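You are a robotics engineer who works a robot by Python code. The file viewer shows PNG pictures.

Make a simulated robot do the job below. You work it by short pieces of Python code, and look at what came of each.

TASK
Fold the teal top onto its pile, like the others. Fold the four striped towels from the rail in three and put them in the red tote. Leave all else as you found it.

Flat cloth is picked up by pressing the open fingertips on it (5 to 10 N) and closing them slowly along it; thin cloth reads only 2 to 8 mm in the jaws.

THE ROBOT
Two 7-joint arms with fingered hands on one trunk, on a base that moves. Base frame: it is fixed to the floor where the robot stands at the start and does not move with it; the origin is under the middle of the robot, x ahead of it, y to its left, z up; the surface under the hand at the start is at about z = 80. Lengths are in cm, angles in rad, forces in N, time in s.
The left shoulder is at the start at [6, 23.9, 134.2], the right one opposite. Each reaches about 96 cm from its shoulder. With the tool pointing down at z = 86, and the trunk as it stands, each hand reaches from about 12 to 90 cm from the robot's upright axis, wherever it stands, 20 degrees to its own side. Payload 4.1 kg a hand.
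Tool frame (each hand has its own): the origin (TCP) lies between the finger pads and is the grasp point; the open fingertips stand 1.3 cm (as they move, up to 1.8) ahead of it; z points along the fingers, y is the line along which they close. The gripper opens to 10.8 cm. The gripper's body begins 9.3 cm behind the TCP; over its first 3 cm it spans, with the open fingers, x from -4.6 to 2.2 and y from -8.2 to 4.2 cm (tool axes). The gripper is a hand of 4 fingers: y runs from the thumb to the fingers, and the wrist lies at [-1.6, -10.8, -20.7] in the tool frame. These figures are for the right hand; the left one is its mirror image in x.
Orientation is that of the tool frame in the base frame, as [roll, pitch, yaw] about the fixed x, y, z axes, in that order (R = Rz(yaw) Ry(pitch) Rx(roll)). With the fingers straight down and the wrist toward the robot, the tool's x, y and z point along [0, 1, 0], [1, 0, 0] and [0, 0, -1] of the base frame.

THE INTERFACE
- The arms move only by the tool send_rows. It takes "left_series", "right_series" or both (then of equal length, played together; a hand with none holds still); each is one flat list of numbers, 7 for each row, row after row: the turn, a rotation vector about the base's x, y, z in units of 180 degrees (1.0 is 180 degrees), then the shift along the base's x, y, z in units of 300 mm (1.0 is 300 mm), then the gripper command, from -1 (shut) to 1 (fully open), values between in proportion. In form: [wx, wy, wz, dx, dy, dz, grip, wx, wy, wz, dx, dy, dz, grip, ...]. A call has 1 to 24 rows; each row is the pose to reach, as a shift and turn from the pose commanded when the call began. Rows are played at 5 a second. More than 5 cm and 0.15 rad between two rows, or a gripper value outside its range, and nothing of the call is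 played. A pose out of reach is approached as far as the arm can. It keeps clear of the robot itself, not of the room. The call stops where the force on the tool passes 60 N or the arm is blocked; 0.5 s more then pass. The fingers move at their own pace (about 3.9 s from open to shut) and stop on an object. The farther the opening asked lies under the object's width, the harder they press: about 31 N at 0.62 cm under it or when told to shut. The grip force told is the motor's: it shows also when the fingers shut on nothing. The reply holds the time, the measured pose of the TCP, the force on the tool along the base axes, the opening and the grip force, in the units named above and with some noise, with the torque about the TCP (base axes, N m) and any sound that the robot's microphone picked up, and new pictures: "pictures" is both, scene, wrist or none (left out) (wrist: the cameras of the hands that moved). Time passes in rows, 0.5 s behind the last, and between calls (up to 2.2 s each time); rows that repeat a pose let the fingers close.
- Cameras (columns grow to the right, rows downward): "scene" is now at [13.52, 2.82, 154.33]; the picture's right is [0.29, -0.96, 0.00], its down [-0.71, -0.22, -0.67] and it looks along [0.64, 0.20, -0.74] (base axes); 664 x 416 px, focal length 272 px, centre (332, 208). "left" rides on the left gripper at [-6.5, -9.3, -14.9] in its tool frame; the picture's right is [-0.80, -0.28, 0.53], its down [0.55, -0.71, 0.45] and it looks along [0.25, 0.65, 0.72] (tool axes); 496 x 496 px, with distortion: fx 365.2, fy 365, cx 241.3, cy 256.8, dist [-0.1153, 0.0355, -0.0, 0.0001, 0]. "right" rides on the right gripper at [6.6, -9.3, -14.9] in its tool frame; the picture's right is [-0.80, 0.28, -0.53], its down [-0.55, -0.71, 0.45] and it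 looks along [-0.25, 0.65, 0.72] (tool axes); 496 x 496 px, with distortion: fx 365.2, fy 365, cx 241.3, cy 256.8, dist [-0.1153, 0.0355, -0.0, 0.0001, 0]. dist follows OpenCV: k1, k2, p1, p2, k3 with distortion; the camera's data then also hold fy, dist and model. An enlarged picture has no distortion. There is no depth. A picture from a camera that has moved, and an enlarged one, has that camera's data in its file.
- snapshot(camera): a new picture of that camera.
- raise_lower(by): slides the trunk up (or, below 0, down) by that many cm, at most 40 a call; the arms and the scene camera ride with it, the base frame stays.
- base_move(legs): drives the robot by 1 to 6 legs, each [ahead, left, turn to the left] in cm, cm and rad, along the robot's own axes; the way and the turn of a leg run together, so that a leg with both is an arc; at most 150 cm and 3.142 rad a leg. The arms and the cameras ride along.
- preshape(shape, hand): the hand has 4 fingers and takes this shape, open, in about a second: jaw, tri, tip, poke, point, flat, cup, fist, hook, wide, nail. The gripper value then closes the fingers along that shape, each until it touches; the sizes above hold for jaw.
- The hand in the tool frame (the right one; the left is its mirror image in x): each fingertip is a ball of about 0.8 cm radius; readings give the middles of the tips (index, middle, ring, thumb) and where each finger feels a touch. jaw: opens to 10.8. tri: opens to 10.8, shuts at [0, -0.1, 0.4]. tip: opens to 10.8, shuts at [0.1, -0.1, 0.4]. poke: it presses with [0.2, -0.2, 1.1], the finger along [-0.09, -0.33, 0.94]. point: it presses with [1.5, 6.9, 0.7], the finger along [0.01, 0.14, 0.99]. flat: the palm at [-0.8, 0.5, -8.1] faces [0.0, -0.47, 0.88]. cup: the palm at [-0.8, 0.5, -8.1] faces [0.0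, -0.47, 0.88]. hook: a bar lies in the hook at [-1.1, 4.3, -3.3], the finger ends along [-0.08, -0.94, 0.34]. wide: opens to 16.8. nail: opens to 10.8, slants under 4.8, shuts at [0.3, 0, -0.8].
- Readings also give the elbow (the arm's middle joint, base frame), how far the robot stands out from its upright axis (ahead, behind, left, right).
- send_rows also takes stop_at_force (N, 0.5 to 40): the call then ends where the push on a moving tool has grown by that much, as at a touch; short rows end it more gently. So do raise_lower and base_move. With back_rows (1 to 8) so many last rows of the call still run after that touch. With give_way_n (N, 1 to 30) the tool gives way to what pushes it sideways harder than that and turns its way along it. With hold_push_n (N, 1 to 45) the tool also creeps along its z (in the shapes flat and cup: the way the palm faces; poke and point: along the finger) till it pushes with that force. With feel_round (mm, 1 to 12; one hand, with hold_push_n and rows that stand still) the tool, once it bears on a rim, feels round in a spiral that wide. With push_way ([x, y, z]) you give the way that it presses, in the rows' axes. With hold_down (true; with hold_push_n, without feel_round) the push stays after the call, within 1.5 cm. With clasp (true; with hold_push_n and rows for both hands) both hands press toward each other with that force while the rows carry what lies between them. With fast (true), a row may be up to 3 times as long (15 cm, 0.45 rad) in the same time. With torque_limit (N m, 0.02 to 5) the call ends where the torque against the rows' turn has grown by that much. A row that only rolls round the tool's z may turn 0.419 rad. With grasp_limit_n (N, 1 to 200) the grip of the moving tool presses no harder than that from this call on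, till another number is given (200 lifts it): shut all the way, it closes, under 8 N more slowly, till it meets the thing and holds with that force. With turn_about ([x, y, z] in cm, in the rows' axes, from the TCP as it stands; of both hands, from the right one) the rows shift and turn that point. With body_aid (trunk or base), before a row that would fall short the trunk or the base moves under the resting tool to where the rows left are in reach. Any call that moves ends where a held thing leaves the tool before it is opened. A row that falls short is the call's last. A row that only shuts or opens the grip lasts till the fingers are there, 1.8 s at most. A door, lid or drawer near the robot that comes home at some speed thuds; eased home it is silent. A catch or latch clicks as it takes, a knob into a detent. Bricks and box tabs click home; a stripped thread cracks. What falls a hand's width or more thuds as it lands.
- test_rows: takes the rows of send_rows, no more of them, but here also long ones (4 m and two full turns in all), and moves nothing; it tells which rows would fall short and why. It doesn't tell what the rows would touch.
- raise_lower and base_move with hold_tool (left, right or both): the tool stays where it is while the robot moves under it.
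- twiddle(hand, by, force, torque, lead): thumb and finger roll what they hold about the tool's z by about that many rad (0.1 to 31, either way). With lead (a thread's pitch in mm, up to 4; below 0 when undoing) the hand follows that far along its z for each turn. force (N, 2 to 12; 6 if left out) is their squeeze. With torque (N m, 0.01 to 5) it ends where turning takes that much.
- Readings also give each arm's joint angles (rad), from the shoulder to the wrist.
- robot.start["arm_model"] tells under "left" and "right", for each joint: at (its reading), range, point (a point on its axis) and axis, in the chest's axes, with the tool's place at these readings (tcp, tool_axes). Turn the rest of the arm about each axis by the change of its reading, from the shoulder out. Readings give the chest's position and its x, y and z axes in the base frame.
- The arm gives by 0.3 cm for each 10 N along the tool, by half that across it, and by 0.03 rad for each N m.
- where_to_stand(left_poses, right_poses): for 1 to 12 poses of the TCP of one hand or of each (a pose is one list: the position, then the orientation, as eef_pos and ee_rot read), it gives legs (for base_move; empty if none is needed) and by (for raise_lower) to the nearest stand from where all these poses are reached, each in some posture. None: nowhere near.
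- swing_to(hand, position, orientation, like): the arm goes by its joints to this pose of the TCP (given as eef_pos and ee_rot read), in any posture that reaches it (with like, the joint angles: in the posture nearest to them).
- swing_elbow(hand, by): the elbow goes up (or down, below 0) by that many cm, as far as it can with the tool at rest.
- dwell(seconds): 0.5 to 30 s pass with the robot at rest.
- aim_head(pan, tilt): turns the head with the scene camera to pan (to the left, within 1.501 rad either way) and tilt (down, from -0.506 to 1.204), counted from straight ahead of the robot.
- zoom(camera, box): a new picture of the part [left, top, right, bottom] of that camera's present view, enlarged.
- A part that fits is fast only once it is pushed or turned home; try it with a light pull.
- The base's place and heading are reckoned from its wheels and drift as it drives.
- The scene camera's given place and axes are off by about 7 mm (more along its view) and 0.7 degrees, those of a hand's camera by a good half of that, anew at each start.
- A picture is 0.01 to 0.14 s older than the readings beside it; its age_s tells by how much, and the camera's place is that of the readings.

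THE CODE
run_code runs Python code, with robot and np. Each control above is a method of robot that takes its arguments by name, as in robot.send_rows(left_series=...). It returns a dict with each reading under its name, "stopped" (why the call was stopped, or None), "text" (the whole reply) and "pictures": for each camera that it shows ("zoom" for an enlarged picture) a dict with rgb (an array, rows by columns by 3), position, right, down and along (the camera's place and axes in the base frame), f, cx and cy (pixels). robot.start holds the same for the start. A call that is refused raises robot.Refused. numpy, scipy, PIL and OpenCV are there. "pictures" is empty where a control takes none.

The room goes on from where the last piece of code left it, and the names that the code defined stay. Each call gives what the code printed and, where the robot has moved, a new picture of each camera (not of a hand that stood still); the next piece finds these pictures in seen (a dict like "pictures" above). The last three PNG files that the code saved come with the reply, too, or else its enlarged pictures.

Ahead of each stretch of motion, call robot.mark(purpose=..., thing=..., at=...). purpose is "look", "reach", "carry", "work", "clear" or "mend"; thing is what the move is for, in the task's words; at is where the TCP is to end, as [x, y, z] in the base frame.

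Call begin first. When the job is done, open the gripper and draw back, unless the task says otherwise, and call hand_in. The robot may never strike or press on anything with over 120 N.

Request:
begin()

```text
The code runs in /workdir/runs/start0.
time: 0.0
left_eef_pos: [38.62, 55.38, 138.33]
left_ee_rot: [-3.14, 0.0, 1.571]
left_ft_force: [0.0, 0.0, 0.0]
left_torque: [0.0, 0.0, 0.0]
left_grip_width: 10.76
left_grasp_force: 0.1
left_shape: jaw
left_fingertips: [[-0.86, 6.1, 0.31], [1.1, 6.05, 0.45], [2.79, 6.24, 0.0], [0.74, -6.12, 0.11]]
left_joint angles: [-0.475, 1.531, 1.246, 2.126, 1.726, -1.653, 0.442]
left_elbow: [2.3, 62.0, 136.3]
right_eef_pos: [56.01, 4.29, 148.25]
right_ee_rot: [3.142, 0.0, 1.571]
right_ft_force: [0.0, 0.0, 0.0]
right_torque: [0.0, 0.0, 0.0]
right_grip_width: 10.79
right_grasp_force: 0.1
right_shape: jaw
right_fingertips: [[0.92, 6.18, 0.31], [-0.97, 6.23, 0.38], [-2.78, 6.25, -0.01], [-0.67, -6.04, 0.19]]
right_joint angles: [2.288, 0.754, -1.47, 1.412, -1.412, 1.501, -1.99]
right_elbow: [35.4, -29.2, 164.3]
trunk travel left (down, up): [-84.7, 9.3]
robot x, y, heading: [0.13, 0.1, -0.006]
stands out: [64.0, 29.0, 70.0, 36.0]
chest position: [0.36, 0.29, 133.99]
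chest axes: [[1.0, 0.0, -0.0027], [0.0, 1.0, -0.0021], [0.0027, 0.0021, 1.0]]
head pan, tilt: [0.297, 0.829]
at 0 s; pictures: scene, right, left
```

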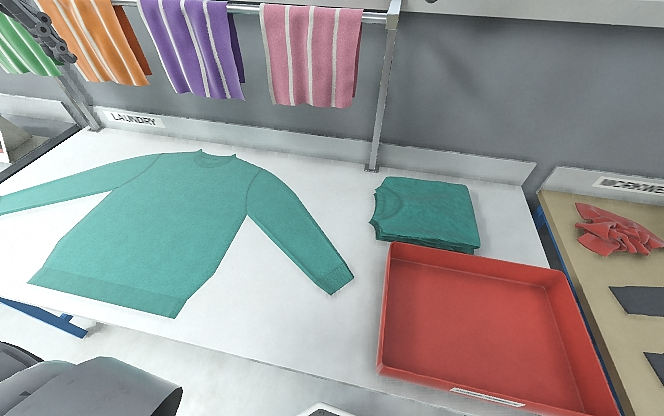

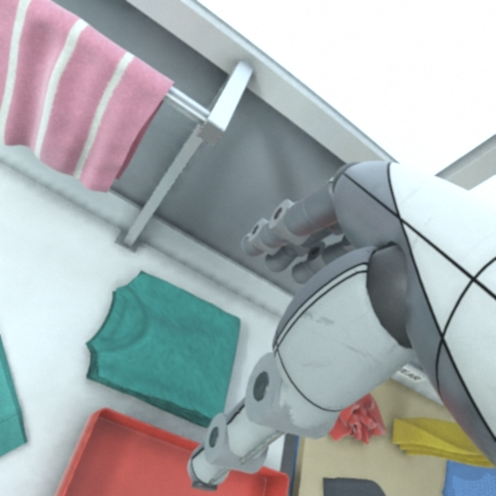

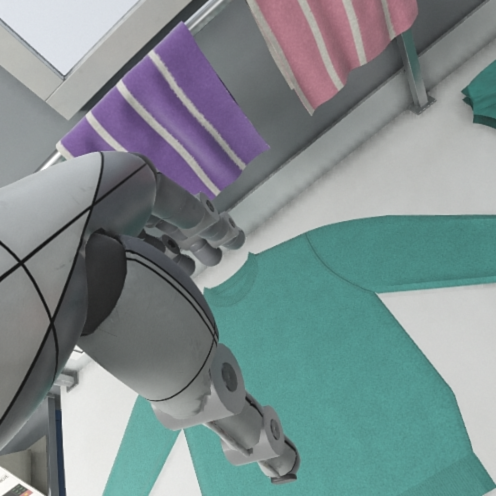

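```python
import numpy as np, cv2, json
from PIL import Image
print(robot.start.keys())
for k,v in robot.start.items():
    if k not in ('pictures','text'): print(k, v)
for k,p in robot.start['pictures'].items():
    print(k, {a:(b if a!='rgb' else b.shape) for a,b in p.items()})
S0=robot.start['pictures']['scene']
Image.fromarray(S0['rgb']).resize((1328,832),Image.LANCZOS).save('s0.png')
z=robot.zoom(camera='scene',box=[340,150,520,290])
Image.fromarray(z['pictures']['zoom']['rgb']).save('z1.png')
print({a:(b if a!='rgb' else b.shape) for a,b in z['pictures']['zoom'].items()})
z=robot.zoom(camera='scene',box=[0,0,400,140])
Image.fromarray(z['pictures']['zoom']['rgb']).save('z2.png')
print({a:(b if a!='rgb' else b.shape) for a,b in z['pictures']['zoom'].items()})
```

```text
dict_keys(['stopped', 'text', 'time', 'left_eef_pos', 'left_ee_rot', 'left_ft_force', 'left_torque', 'left_grip_width', 'left_grasp_force', 'left_shape', 'left_fingertips', 'left_joint angles', 'left_elbow', 'right_eef_pos', 'right_ee_rot', 'right_ft_force', 'right_torque', 'right_grip_width', 'right_grasp_force', 'right_shape', 'right_fingertips', 'right_joint angles', 'right_elbow', 'trunk travel left (down, up)', 'robot x, y, heading', 'stands out', 'chest position', 'chest axes', 'head pan, tilt', 'pictures', 'arm_model'])
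stopped None
time 0.0
left_eef_pos [38.62, 55.38, 138.33]
left_ee_rot [-3.14, 0.0, 1.571]
left_ft_force [0.0, 0.0, 0.0]
left_torque [0.0, 0.0, 0.0]
left_grip_width 10.76
left_grasp_force 0.1
left_shape jaw
left_fingertips [[-0.86, 6.1, 0.31], [1.1, 6.05, 0.45], [2.79, 6.24, 0.0], [0.74, -6.12, 0.11]]
left_joint angles [-0.475, 1.531, 1.246, 2.126, 1.726, -1.653, 0.442]
left_elbow [2.3, 62.0, 136.3]
right_eef_pos [56.01, 4.29, 148.25]
right_ee_rot [3.142, 0.0, 1.571]
right_ft_force [0.0, 0.0, 0.0]
right_torque [0.0, 0.0, 0.0]
right_grip_width 10.79
right_grasp_force 0.1
right_shape jaw
right_fingertips [[0.92, 6.18, 0.31], [-0.97, 6.23, 0.38], [-2.78, 6.25, -0.01], [-0.67, -6.04, 0.19]]
right_joint angles [2.288, 0.754, -1.47, 1.412, -1.412, 1.501, -1.99]
right_elbow [35.4, -29.2, 164.3]
trunk travel left (down, up) [-84.7, 9.3]
robot x, y, heading [0.13, 0.1, -0.006]
stands out [64.0, 29.0, 70.0, 36.0]
chest position [0.36, 0.29, 133.99]
chest axes [[1.0, 0.0, -0.0027], [0.0, 1.0, -0.0021], [0.0027, 0.0021, 1.0]]
head pan, tilt [0.297, 0.829]
arm_model {'left': {'at': [-0.47525, 1.53083, 1.24617, 2.12581, 1.72578, -1.65335, 0.44104], 'range': [[-1.15192, 2.96706], [-0.40143, 2.56563], [-2.56563, 2.56563], [0.03491, 2.51327], [-2.86234, 2.86234], [-2.00713, 2.00713], [-3.00197, 3.00197]], 'point': [[6.64, 16.28, 0.08], [5.64, 23.57, 0.33], [3.89, 34.92, 0.29], [1.98, 61.75, 2.47], [9.77, 60.05, 10.08], [26.96, 56.33, 25.47], [30.29, 56.34, 21.09]], 'axis': [[0.0008, -0.9547, -0.2976], [0.8903, 0.1362, -0.4345], [0.1526, -0.9883, 0.003], [0.707, 0.1071, -0.6991], [-0.6673, 0.4283, -0.6093], [-0.3404, -0.9031, -0.2619], [-0.6051, -0.0028, 0.7962]], 'slides': [False, False, False, False, False, False, False], 'tcp': [37.87, 54.78, 4.81], 'tool_axes': [[0.0007, 1.0, 0.004], [1.0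, -0.0007, 0.0041], [0.0041, 0.004, -1.0]]}, 'right': {'at': [2.28778, 0.75328, -1.46974, 1.4118, -1.41249, 1.50063, -1.9902], 'range': [[-1.15192, 2.96706], [-0.40143, 2.56563], [-2.56563, 2.56563], [0.03491, 2.51327], [-2.86234, 2.86234], [-2.00713, 2.00713], [-3.00197, 3.00197]], 'point': [[6.64, -16.85, 0.01], [8.27, -23.15, 3.45], [16.03, -25.97, 11.43], [34.97, -29.51, 30.33], [40.81, -21.14, 34.49], [44.28, 1.96, 35.24], [47.61, 1.98, 30.87]], 'axis': [[-0.0008, -0.956, 0.2935], [0.6591, -0.2212, -0.7188], [0.6758, -0.2453, 0.6951], [-0.689, 0.1249, 0.7139], [0.3656, 0.9104, 0.1935], [-0.7265, 0.4092, -0.5521], [0.606, 0.0028, -0.7955]], 'slides': [False, False, False, False, False, False, False], 'tcp': [55.21, 3.66, 14.61], 'tool_axes': [[0.0, 1.0, 0.0036], [1.0, -0.0001, 0.0053], [0.0053, 0.0036, -1.0]]}}
scene {'position': array([ 13.52,   2.82, 154.33]), 'right': array([ 0.2931, -0.9561,  0.0013]), 'down': array([-0.7068, -0.2176, -0.6731]), 'along': array([ 0.6438,  0.1964, -0.7395]), 'f': 272.1, 'cx': 332.0, 'cy': 208.0, 'age_s': 0.114, 'rgb': (416, 664, 3)}
right {'position': array([ 46.8 ,  10.95, 163.16]), 'right': array([ 0.2837, -0.7968,  0.5334]), 'down': array([-0.7053, -0.5503, -0.4469]), 'along': array([ 0.6497, -0.2493, -0.7181]), 'f': 365.2, 'cx': 241.3, 'cy': 256.8, 'fy': 365.0, 'dist': array([-1.153e-01,  3.550e-02, -0.000e+00,  1.000e-04,  0.000e+00]), 'model': 'radial', 'age_s': 0.123, 'rgb': (496, 496, 3)}
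left {'position': array([ 29.29,  48.8 , 153.33]), 'right': array([-0.2836, -0.7983, -0.5313]), 'down': array([-0.7062,  0.5487, -0.4475]), 'along': array([ 0.6488,  0.2483, -0.7194]), 'f': 365.2, 'cx': 241.3, 'cy': 256.8, 'fy': 365.0, 'dist': array([-1.153e-01,  3.550e-02, -0.000e+00,  1.000e-04,  0.000e+00]), 'model': 'radial', 'age_s': 0.119, 'rgb': (496, 496, 3)}
{'position': array([ 13.52,   2.82, 154.33]), 'right': array([ 0.2931, -0.9561,  0.0013]), 'down': array([-0.7068, -0.2176, -0.6731]), 'along': array([ 0.6438,  0.1964, -0.7395]), 'f': 808.5, 'cx': 40.8, 'cy': 172.3, 'age_s': 0.114, 'rgb': (416, 664, 3)}
{'position': array([ 13.52,   2.82, 154.33]), 'right': array([ 0.2931, -0.9561,  0.0013]), 'down': array([-0.7068, -0.2176, -0.6731]), 'along': array([ 0.6438,  0.1964, -0.7395]), 'f': 451.7, 'cx': 551.1, 'cy': 345.3, 'age_s': 0.114, 'rgb': (416, 664, 3)}
at 0 s; pictures: s0.png, z1.png, z2.png
```

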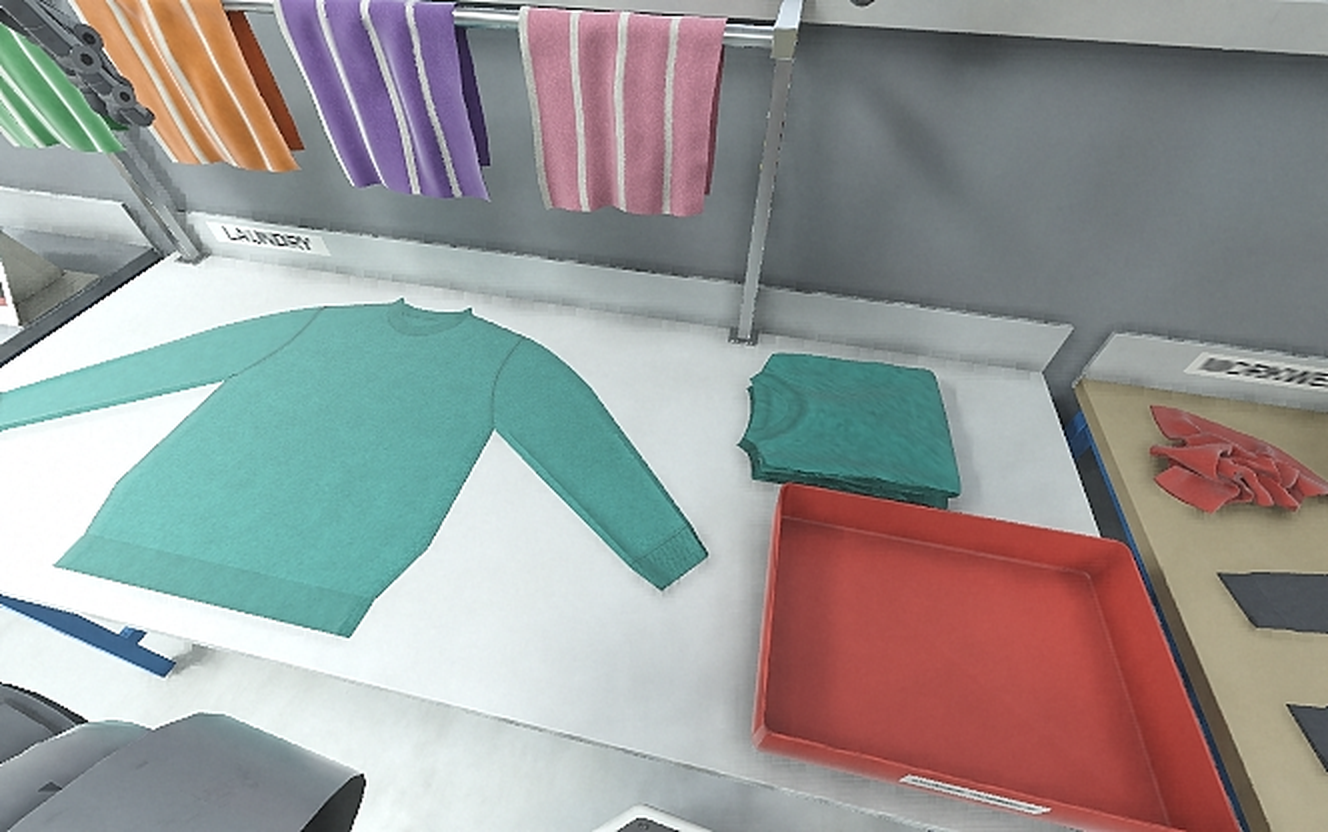

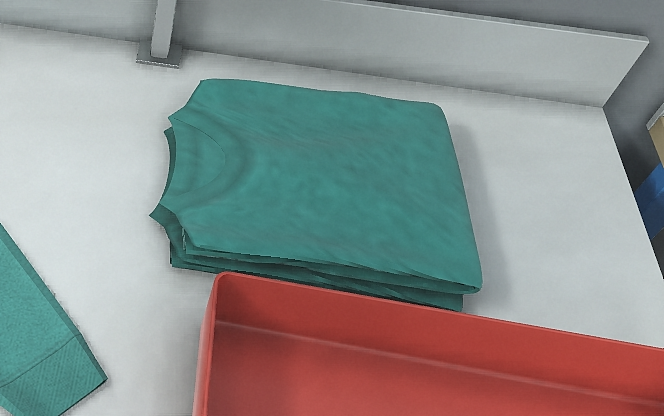

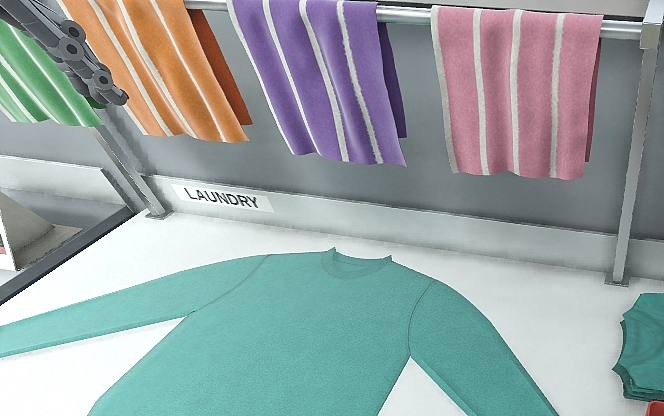

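```python
from scipy.spatial.transform import Rotation as Rot
from PIL import ImageDraw
def ray(c,u,v):
    if 'dist' in c:
        K=np.array([[c['f'],0,c['cx']],[0,c['fy'],c['cy']],[0,0,1.]])
        x,y=cv2.undistortPoints(np.array([[[u,v]]],float),K,np.array(c['dist'],float))[0,0]
    else:
        x,y=(u-c['cx'])/c['f'],(v-c['cy'])/c['f']
    d=np.array(c['along'])+x*np.array(c['right'])+y*np.array(c['down'])
    return d/np.linalg.norm(d)
def onz(c,u,v,z=80.):
    d=ray(c,u,v); p=np.array(c['position']); return p+d*(z-p[2])/d[2]
def onx(c,u,v,x):
    d=ray(c,u,v); p=np.array(c['position']); return p+d*(x-p[0])/d[0]
def ony(c,u,v,y):
    d=ray(c,u,v); p=np.array(c['position']); return p+d*(y-p[1])/d[1]
def proj(c,P):
    P=np.asarray(P,float); Q=P-np.array(c['position'])
    Z=Q@np.array(c['along']); x=Q@np.array(c['right'])/Z; y=Q@np.array(c['down'])/Z
    if 'dist' in c:
        k1,k2,p1,p2,k3=c['dist']; r2=x*x+y*y; s=1+k1*r2+k2*r2*r2+k3*r2**3
        u=c['f']*x*s+c['cx']; v=c['fy']*y*s+c['cy']
        bad=(Z<=0)|(r2>1.6)
    else:
        u=c['f']*x+c['cx']; v=c['f']*y+c['cy']; bad=Z<=0
    return np.stack([np.where(bad,-1e4,u),np.where(bad,-1e4,v)],-1)
def tri(obs):
    A=np.zeros((3,3));b=np.zeros(3);L=[]
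    for c,u,v in obs:
        d=ray(c,u,v);M=np.eye(3)-np.outer(d,d);A+=M;b+=M@np.array(c['position']);L.append((M,np.array(c['position'])))
    p=np.linalg.solve(A,b)
    return p.round(2),[round(float(np.linalg.norm(M@(p-o))),2) for M,o in L]
def ortho(cs,xr,yr,z=80.,s=6,name=None,grid=10,pts=()):
    if isinstance(cs,dict): cs=[cs]
    H=int((xr[1]-xr[0])*s);W=int((yr[1]-yr[0])*s)
    X=xr[1]-(np.arange(H)+.5)/s;Y=yr[1]-(np.arange(W)+.5)/s
    P=np.stack([*np.meshgrid(X,Y,indexing='ij'),np.full((H,W),z)],-1)
    out=np.zeros((H,W,3),np.uint8)
    for c in cs:
        uv=proj(c,P).astype(np.float32); h,w=c['rgb'].shape[:2]
        ok=(uv[...,0]>0)&(uv[...,0]<w-1)&(uv[...,1]>0)&(uv[...,1]<h-1)
        im=cv2.remap(c['rgb'],uv[...,0],uv[...,1],cv2.INTER_CUBIC); out[ok]=im[ok]
    im=Image.fromarray(out);d=ImageDraw.Draw(im,'RGBA')
    if grid:
        for x in range(int(np.ceil(xr[0]/grid)*grid),int(xr[1])+1,grid):
            r=(xr[1]-x)*s;d.line([0,r,W,r],fill=(0,0,255,60));d.text((2,r-10),str(x),fill=(200,0,200))
        for y in range(int(np.ceil(yr[0]/grid)*grid),int(yr[1])+1,grid):
            r=(yr[1]-y)*s;d.line([r,0,r,H],fill=(0,0,255,60));d.text((r+2,2),str(y),fill=(200,0,200))
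    for p in pts:
        r=(xr[1]-p[0])*s;q=(yr[1]-p[1])*s;d.ellipse([q-3,r-3,q+3,r+3],outline=(255,0,0,255))
    if name: im.save(name)
    return out
def save(c,name,k=2):
    a=c['rgb'];Image.fromarray(a).resize((int(a.shape[1]*k),int(a.shape[0]*k)),Image.LANCZOS).save(name)
def Z(box,cam='scene'):
    return robot.zoom(camera=cam,box=[int(b) for b in box])['pictures']['zoom']
ZP=Z([340,150,520,290]); ZT=Z([360,230,640,416]); ZS=Z([150,130,380,330]); ZR=Z([200,0,420,130])
robot.mark(purpose='look',thing='teal top and rail',at=robot.start['left_eef_pos'])
r=robot.aim_head(pan=0.85,tilt=0.72)
S1=r['pictures']['scene']; save(S1,'s1.png')
ortho([S1,S0],(10,125),(-70,140),s=6,name='o.png')
```

```text
at 1 s; pictures: scene, s1.png, o.png
```

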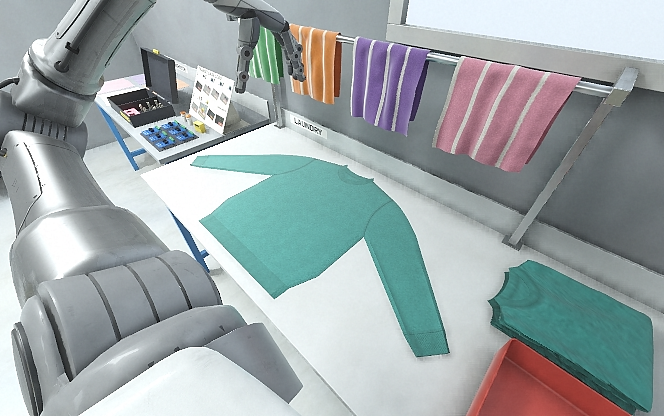

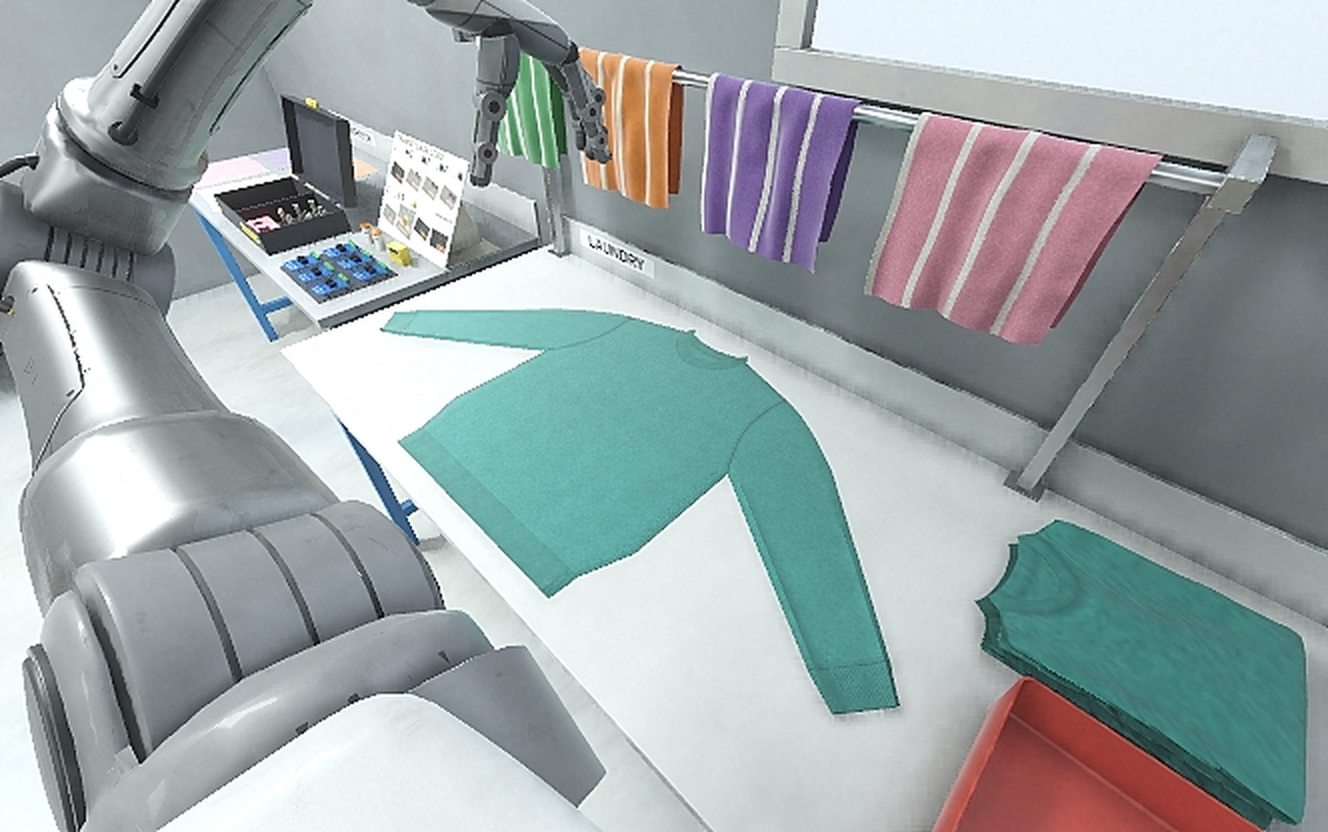

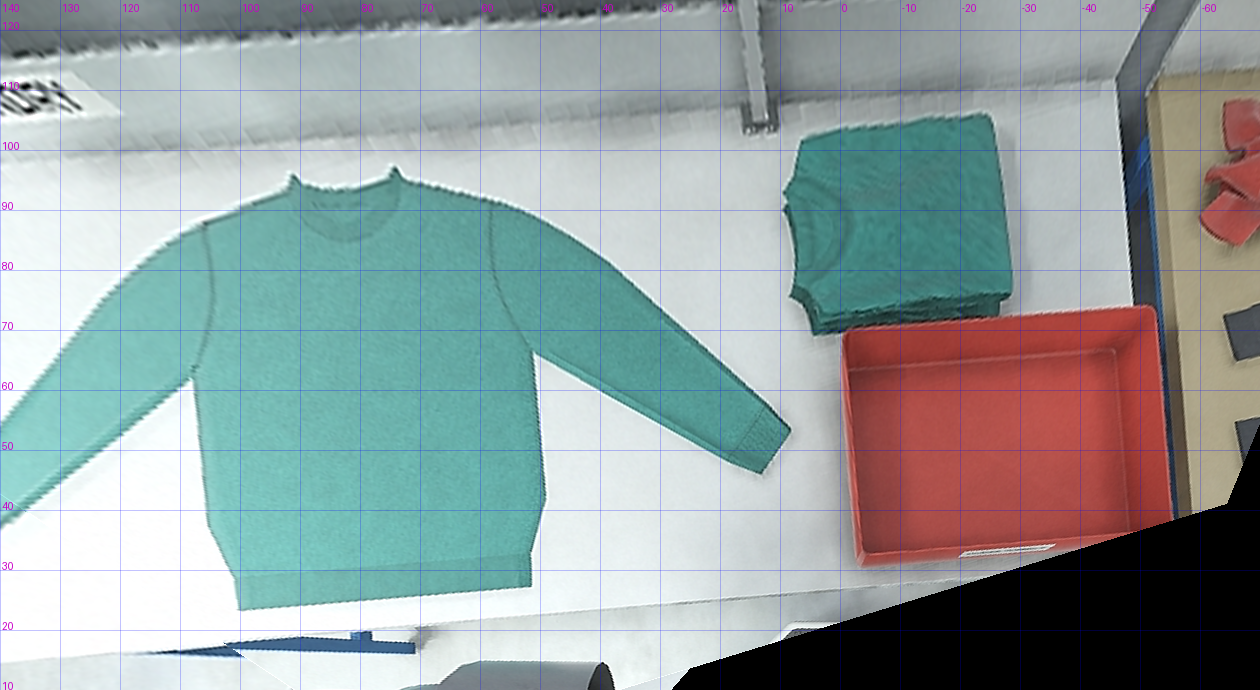

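```python
ZP1=Z([480,250,664,416]); save(ZP1,'a.png')
ZC=Z([310,150,410,210]); save(ZC,'b.png')
ZP2=Z([480,255,590,350]); save(ZP2,'c.png')
```

```text
at 1 s; pictures: a.png, b.png, c.png
```

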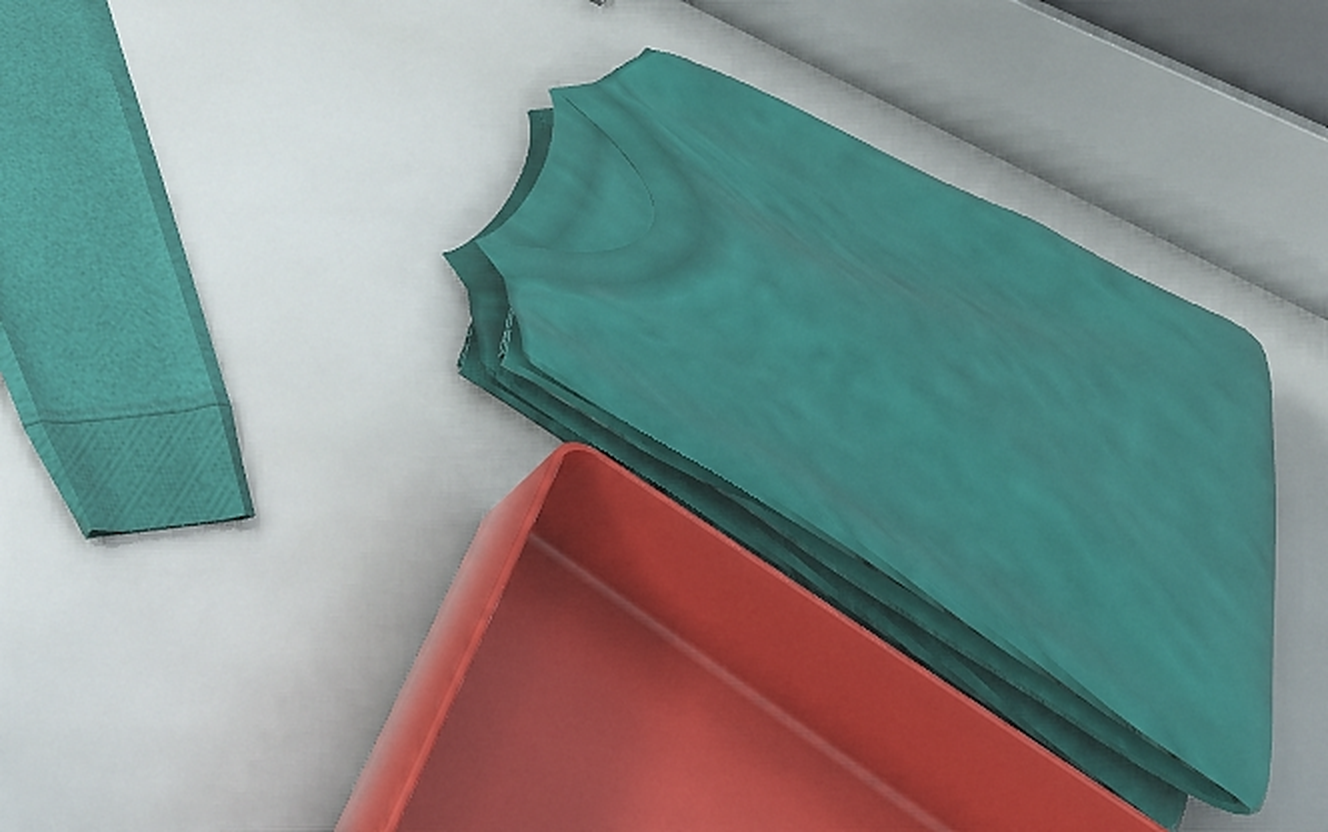

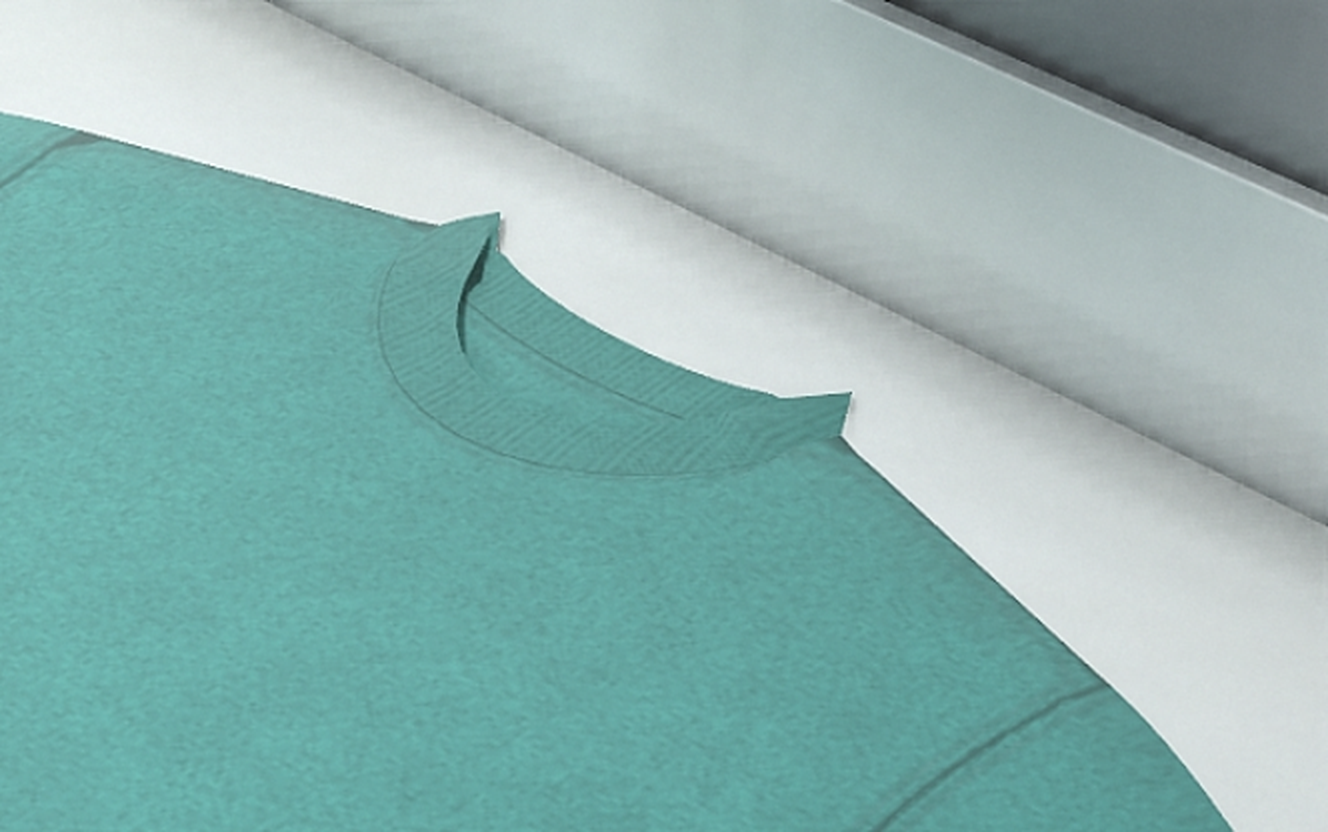

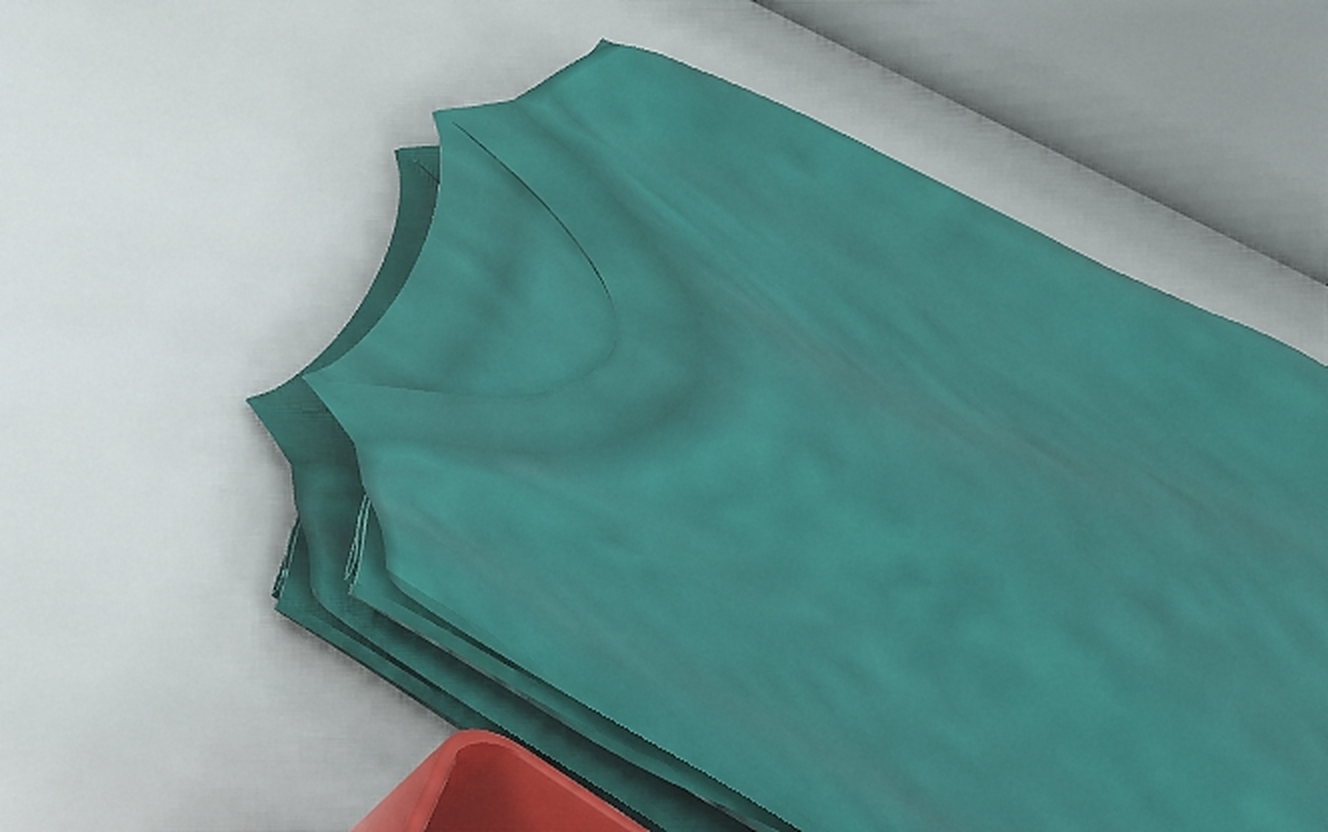

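```python
R0=robot.start['pictures']['right'];L0=robot.start['pictures']['left']
save(R0,'r0.png',2.4);save(L0,'l0.png',2.4)
ZR1=Z([330,10,664,215]); save(ZR1,'zr1.png')
```

```text
at 1 s; pictures: r0.png, l0.png, zr1.png
```

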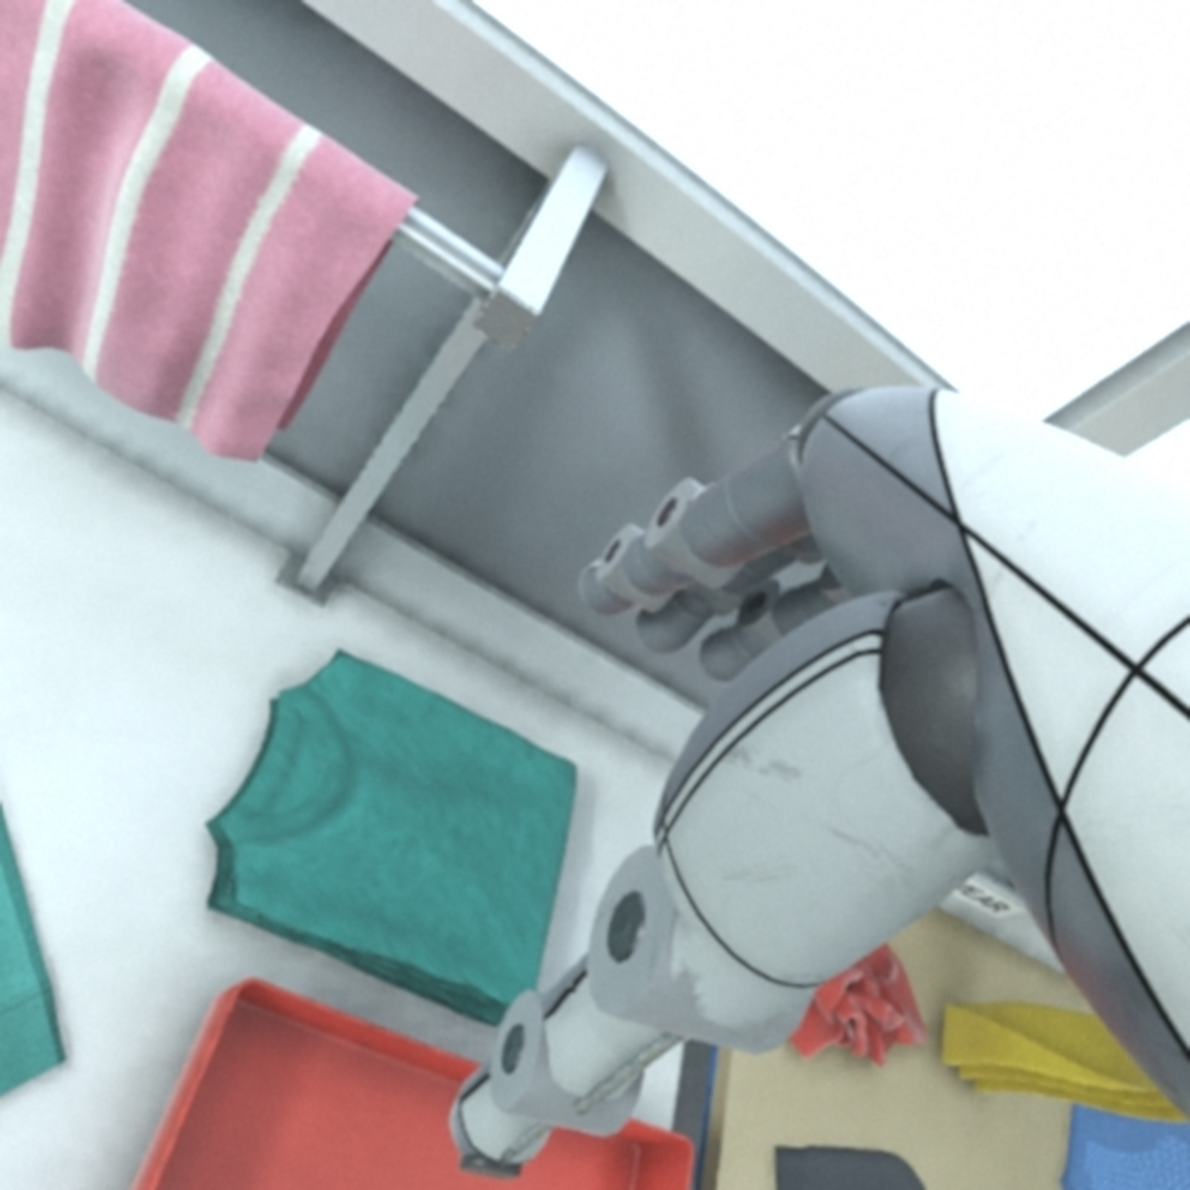

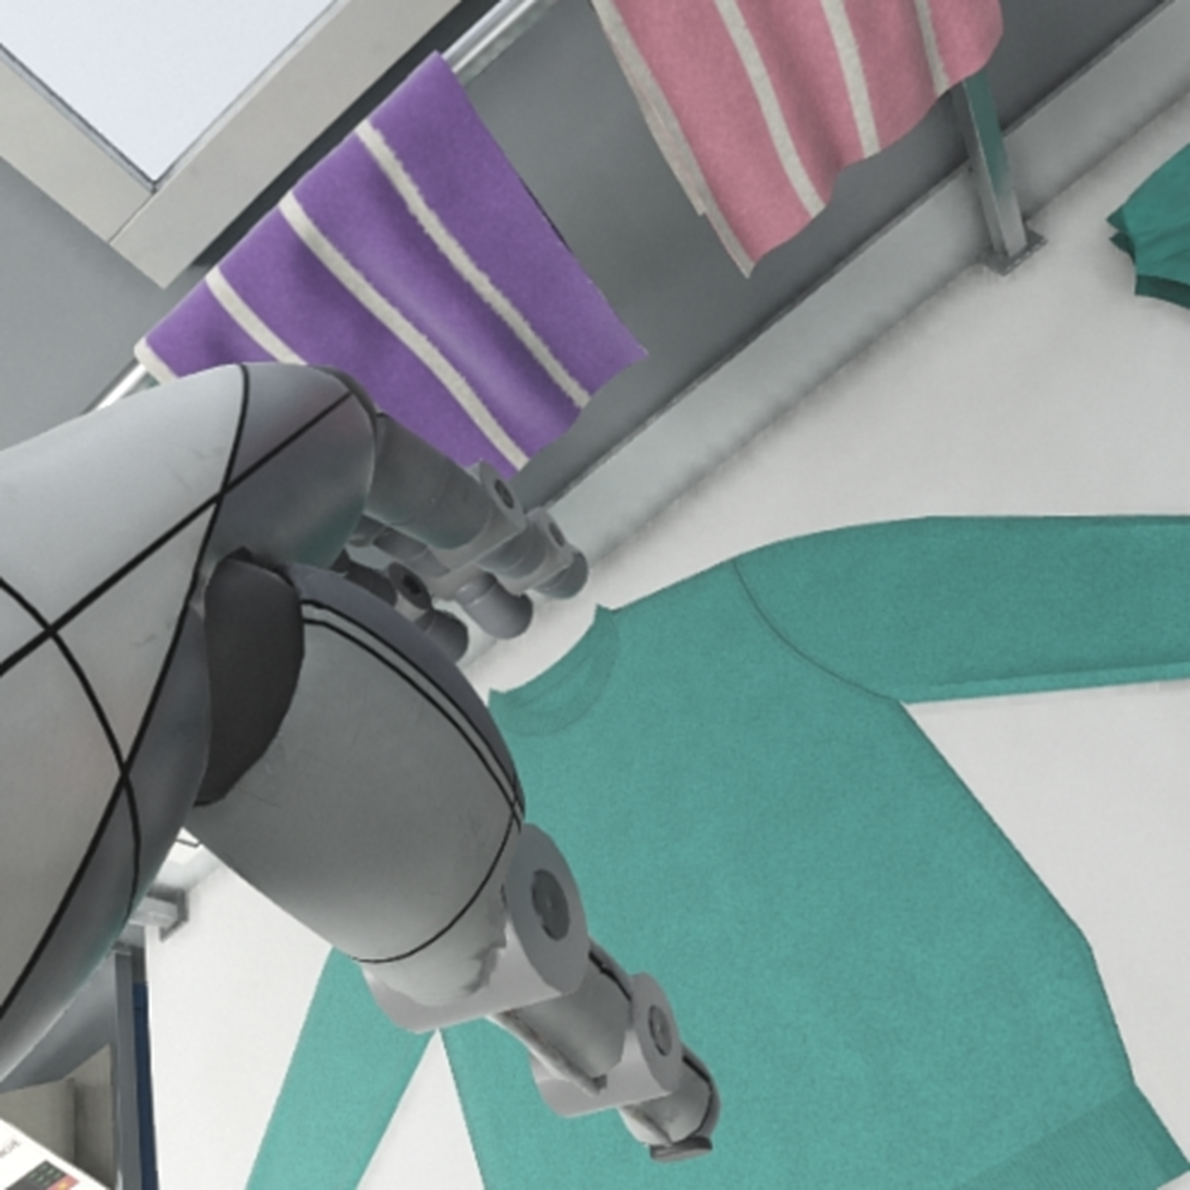

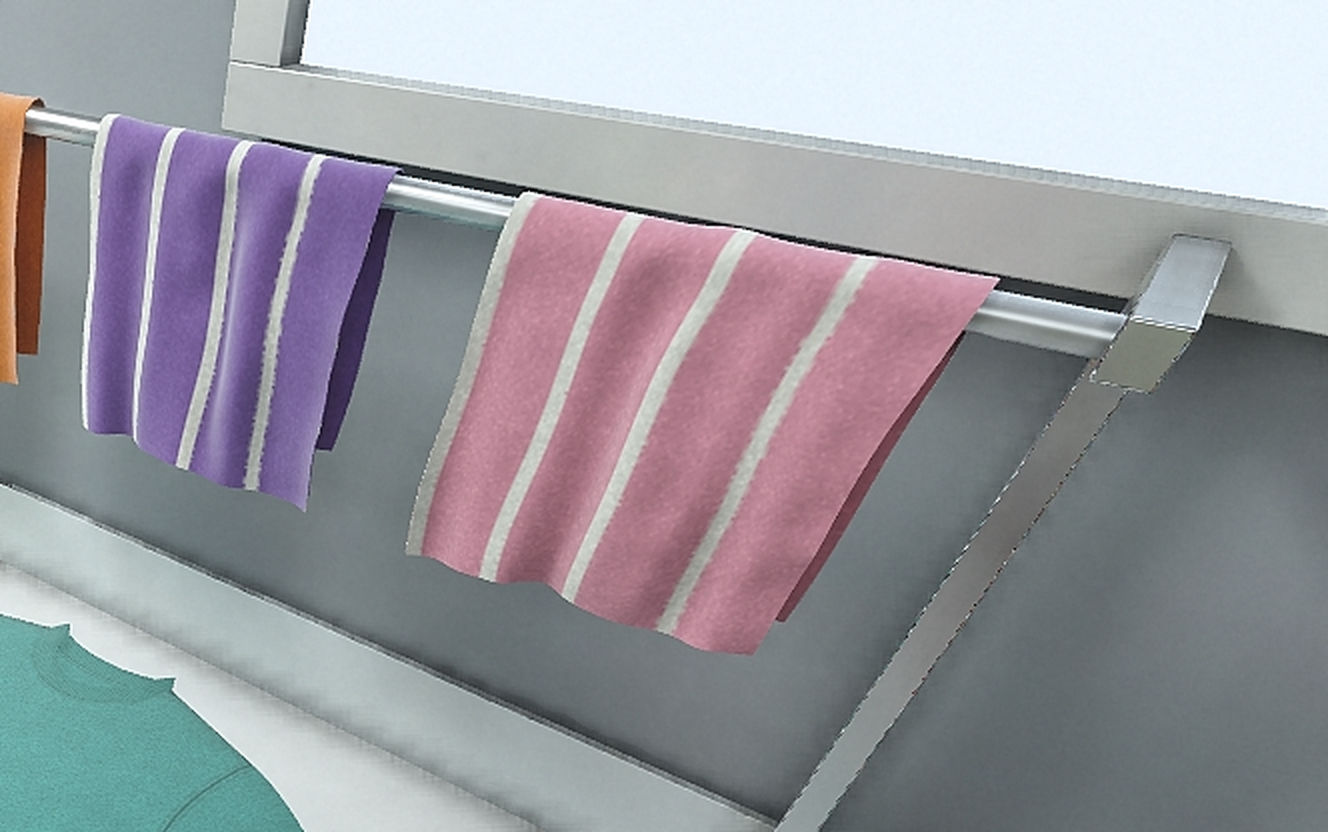

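```python
def r_(u,v): return (R0,u/2.4,v/2.4)
def l_(u,v): return (L0,u/2.4,v/2.4)
def q_(u,v): return (ZR1,u/2,v/2)
def s0_(u,v): return (S0,u/2,v/2)
def s1_(u,v): return (S1,u/2,v/2)
print('pink top right',tri([r_(416,198),q_(998,279),s0_(727,17)]))
print('pink bottom right',tri([r_(258,461),q_(754,654),s0_(702,213)]))
print('pink back bottom right',tri([r_(287,428),q_(790,620)]))
print('pink bottom left',tri([l_(749,277),q_(406,553)]))
print('purple top right',tri([l_(440,52),q_(399,169)]))
print('purple top left',tri([l_(135,347),q_(105,117)]))
print('purple bottom right',tri([l_(648,355),q_(306,512)]))
print('collar R tip',tri([l_(597,604),q_(175,679)]))
print('collar L tip',tri([l_(490,690),q_(70,624)]))
print('armpit R',tri([l_(903,703),s1_(727,473),s0_(495,428)]))
print('armpit L',tri([l_(439,1029),s1_(548,350),s0_(225,380)]))
print('cuff',tri([r_(66,1058),s1_(900,707),s0_(709,554)]))
print('post foot',tri([r_(323,604),s0_(756,346),l_(1047,240)]))
print('pile far left',tri([r_(340,650),(ZP,201,80)]))
print('pile far right',tri([r_(576,765),(ZP,441,105)]))
print('pile collar near tip low',tri([r_(207,824),(ZP,149,215),l_(1110,238)]))
print('pile near left low',tri([r_(208,906),(ZP,171,266),l_(1136,293)]))
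print('tote far left rim',tri([r_(243,980),(ZP,219,273)]))
print('tote far right rim',tri([r_(692,1140),s0_(1127,543)]))
for n,(u,v) in dict(hemL=(398,441),hemR=(550,597),cuffL1=(380,329),cuffL2=(397,312),cuffR1=(835,714),cuffR2=(900,707),tabNL=(281,349),edge=(710,830),tabFL=(548,250),shL=(630,319),shR=(785,402)).items():
    print(n,onz(S1,u/2,v/2,80.3).round(1))
ortho([S1],(0,115),(-10,185),s=6,name='o.png')
```

```text
pink top right (array([ 83.79,  17.41, 139.6 ]), [0.37, 0.36, 0.33])
pink bottom right (array([ 83.7 ,  18.83, 117.19]), [0.23, 0.26, 0.19])
pink back bottom right (array([ 86.08,  18.5 , 118.71]), [0.31, 0.31])
pink bottom left (array([ 80.36,  41.34, 115.66]), [0.21, 0.21])
purple top right (array([ 81.57,  49.23, 139.07]), [0.34, 0.34])
purple top left (array([ 78.33,  72.36, 139.45]), [0.29, 0.29])
purple bottom right (array([ 79.73,  49.92, 115.91]), [0.19, 0.19])
collar R tip (array([92.57, 70.51, 83.24]), [0.05, 0.05])
collar L tip (array([90.46, 85.83, 84.06]), [0.2, 0.2])
armpit R (array([63.75, 49.05, 83.11]), [0.12, 0.34, 0.45])
armpit L (array([ 58.26, 100.26,  85.37]), [0.71, 0.43, 0.29])
cuff (array([52.79,  7.82, 80.56]), [0.08, 0.31, 0.31])
post foot (array([99.93,  9.95, 82.46]), [0.51, 0.22, 0.33])
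pile far left (array([94.73,  6.28, 85.54]), [0.16, 0.16])
pile far right (array([ 98.38, -22.66,  85.73]), [0.49, 0.49])
pile collar near tip low (array([74.87, 10.03, 90.26]), [3.85, 6.5, 10.17])
pile near left low (array([72.14,  7.31, 84.9 ]), [5.7, 6.25, 11.74])
tote far left rim (array([62.07, -0.27, 89.85]), [0.16, 0.16])
tote far right rim (array([ 66.88, -45.86,  88.52]), [0.31, 0.31])
hemL [22.9 99.7 80.3]
hemR [27.1 51.  80.3]
cuffL1 [ 35.2 143.1  80.3]
cuffL2 [ 41.7 148.5  80.3]
cuffR1 [45.6 12.8 80.3]
cuffR2 [52.6  7.7 80.3]
tabNL [ 14.1 150.   80.3]
edge [25.  14.8 80.3]
tabFL [ 92.1 154.3  80.3]
shL [ 85.7 104.9  80.3]
shR [89.6 56.8 80.3]
at 1 s; pictures: o.png
```

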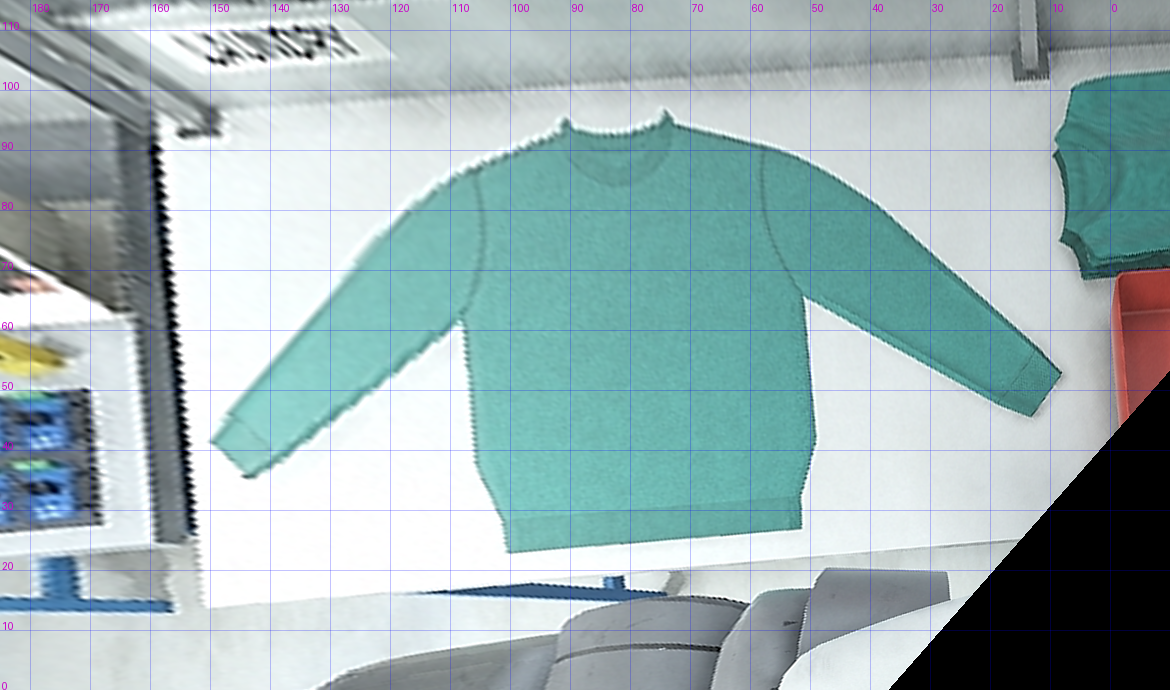

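```python
robot.mark(purpose='look',thing='table edge',at=robot.start['left_eef_pos'])
r=robot.aim_head(pan=0.3,tilt=1.2)
S2=r['pictures']['scene']; save(S2,'s2.png')
print(r['text'])
ortho([S2],(-40,110),(-80,110),z=80,s=5,name='o.png')
ortho([S2,],(-40,110),(-80,200),z=0,s=4,name='o2.png')
```

```text
time: 2.7
left_eef_pos: [38.61, 55.38, 138.3]
left_ee_rot: [-3.14, 0.002, 1.571]
left_ft_force: [0.1, 0.0, 0.0]
left_torque: [-0.01, 0.01, 0.0]
left_grip_width: 10.76
left_grasp_force: 0.1
left_shape: jaw
left_fingertips: [[-0.86, 6.1, 0.31], [1.1, 6.05, 0.45], [2.79, 6.24, 0.0], [0.74, -6.12, 0.11]]
left_joint angles: [-0.475, 1.531, 1.246, 2.126, 1.726, -1.653, 0.442]
left_elbow: [2.3, 62.0, 136.3]
right_eef_pos: [56.01, 4.3, 148.27]
right_ee_rot: [-3.14, 0.002, 1.571]
right_ft_force: [0.7, 0.4, -0.4]
right_torque: [-0.07, 0.06, -0.04]
right_grip_width: 10.79
right_grasp_force: 0.0
right_shape: jaw
right_fingertips: [[0.92, 6.18, 0.31], [-0.97, 6.23, 0.38], [-2.78, 6.25, -0.01], [-0.67, -6.04, 0.19]]
right_joint angles: [2.288, 0.752, -1.47, 1.41, -1.412, 1.501, -1.991]
right_elbow: [35.4, -29.1, 164.3]
trunk travel left (down, up): [-84.7, 9.3]
robot x, y, heading: [0.13, 0.1, -0.006]
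stands out: [64.0, 29.0, 70.0, 36.0]
chest position: [0.36, 0.29, 133.99]
chest axes: [[1.0, 0.0, -0.0027], [0.0, 1.0, -0.0022], [0.0027, 0.0022, 1.0]]
head pan, tilt: [0.3, 1.201]
at 3 s; pictures: scene, s2.png, o.png, o2.png
```

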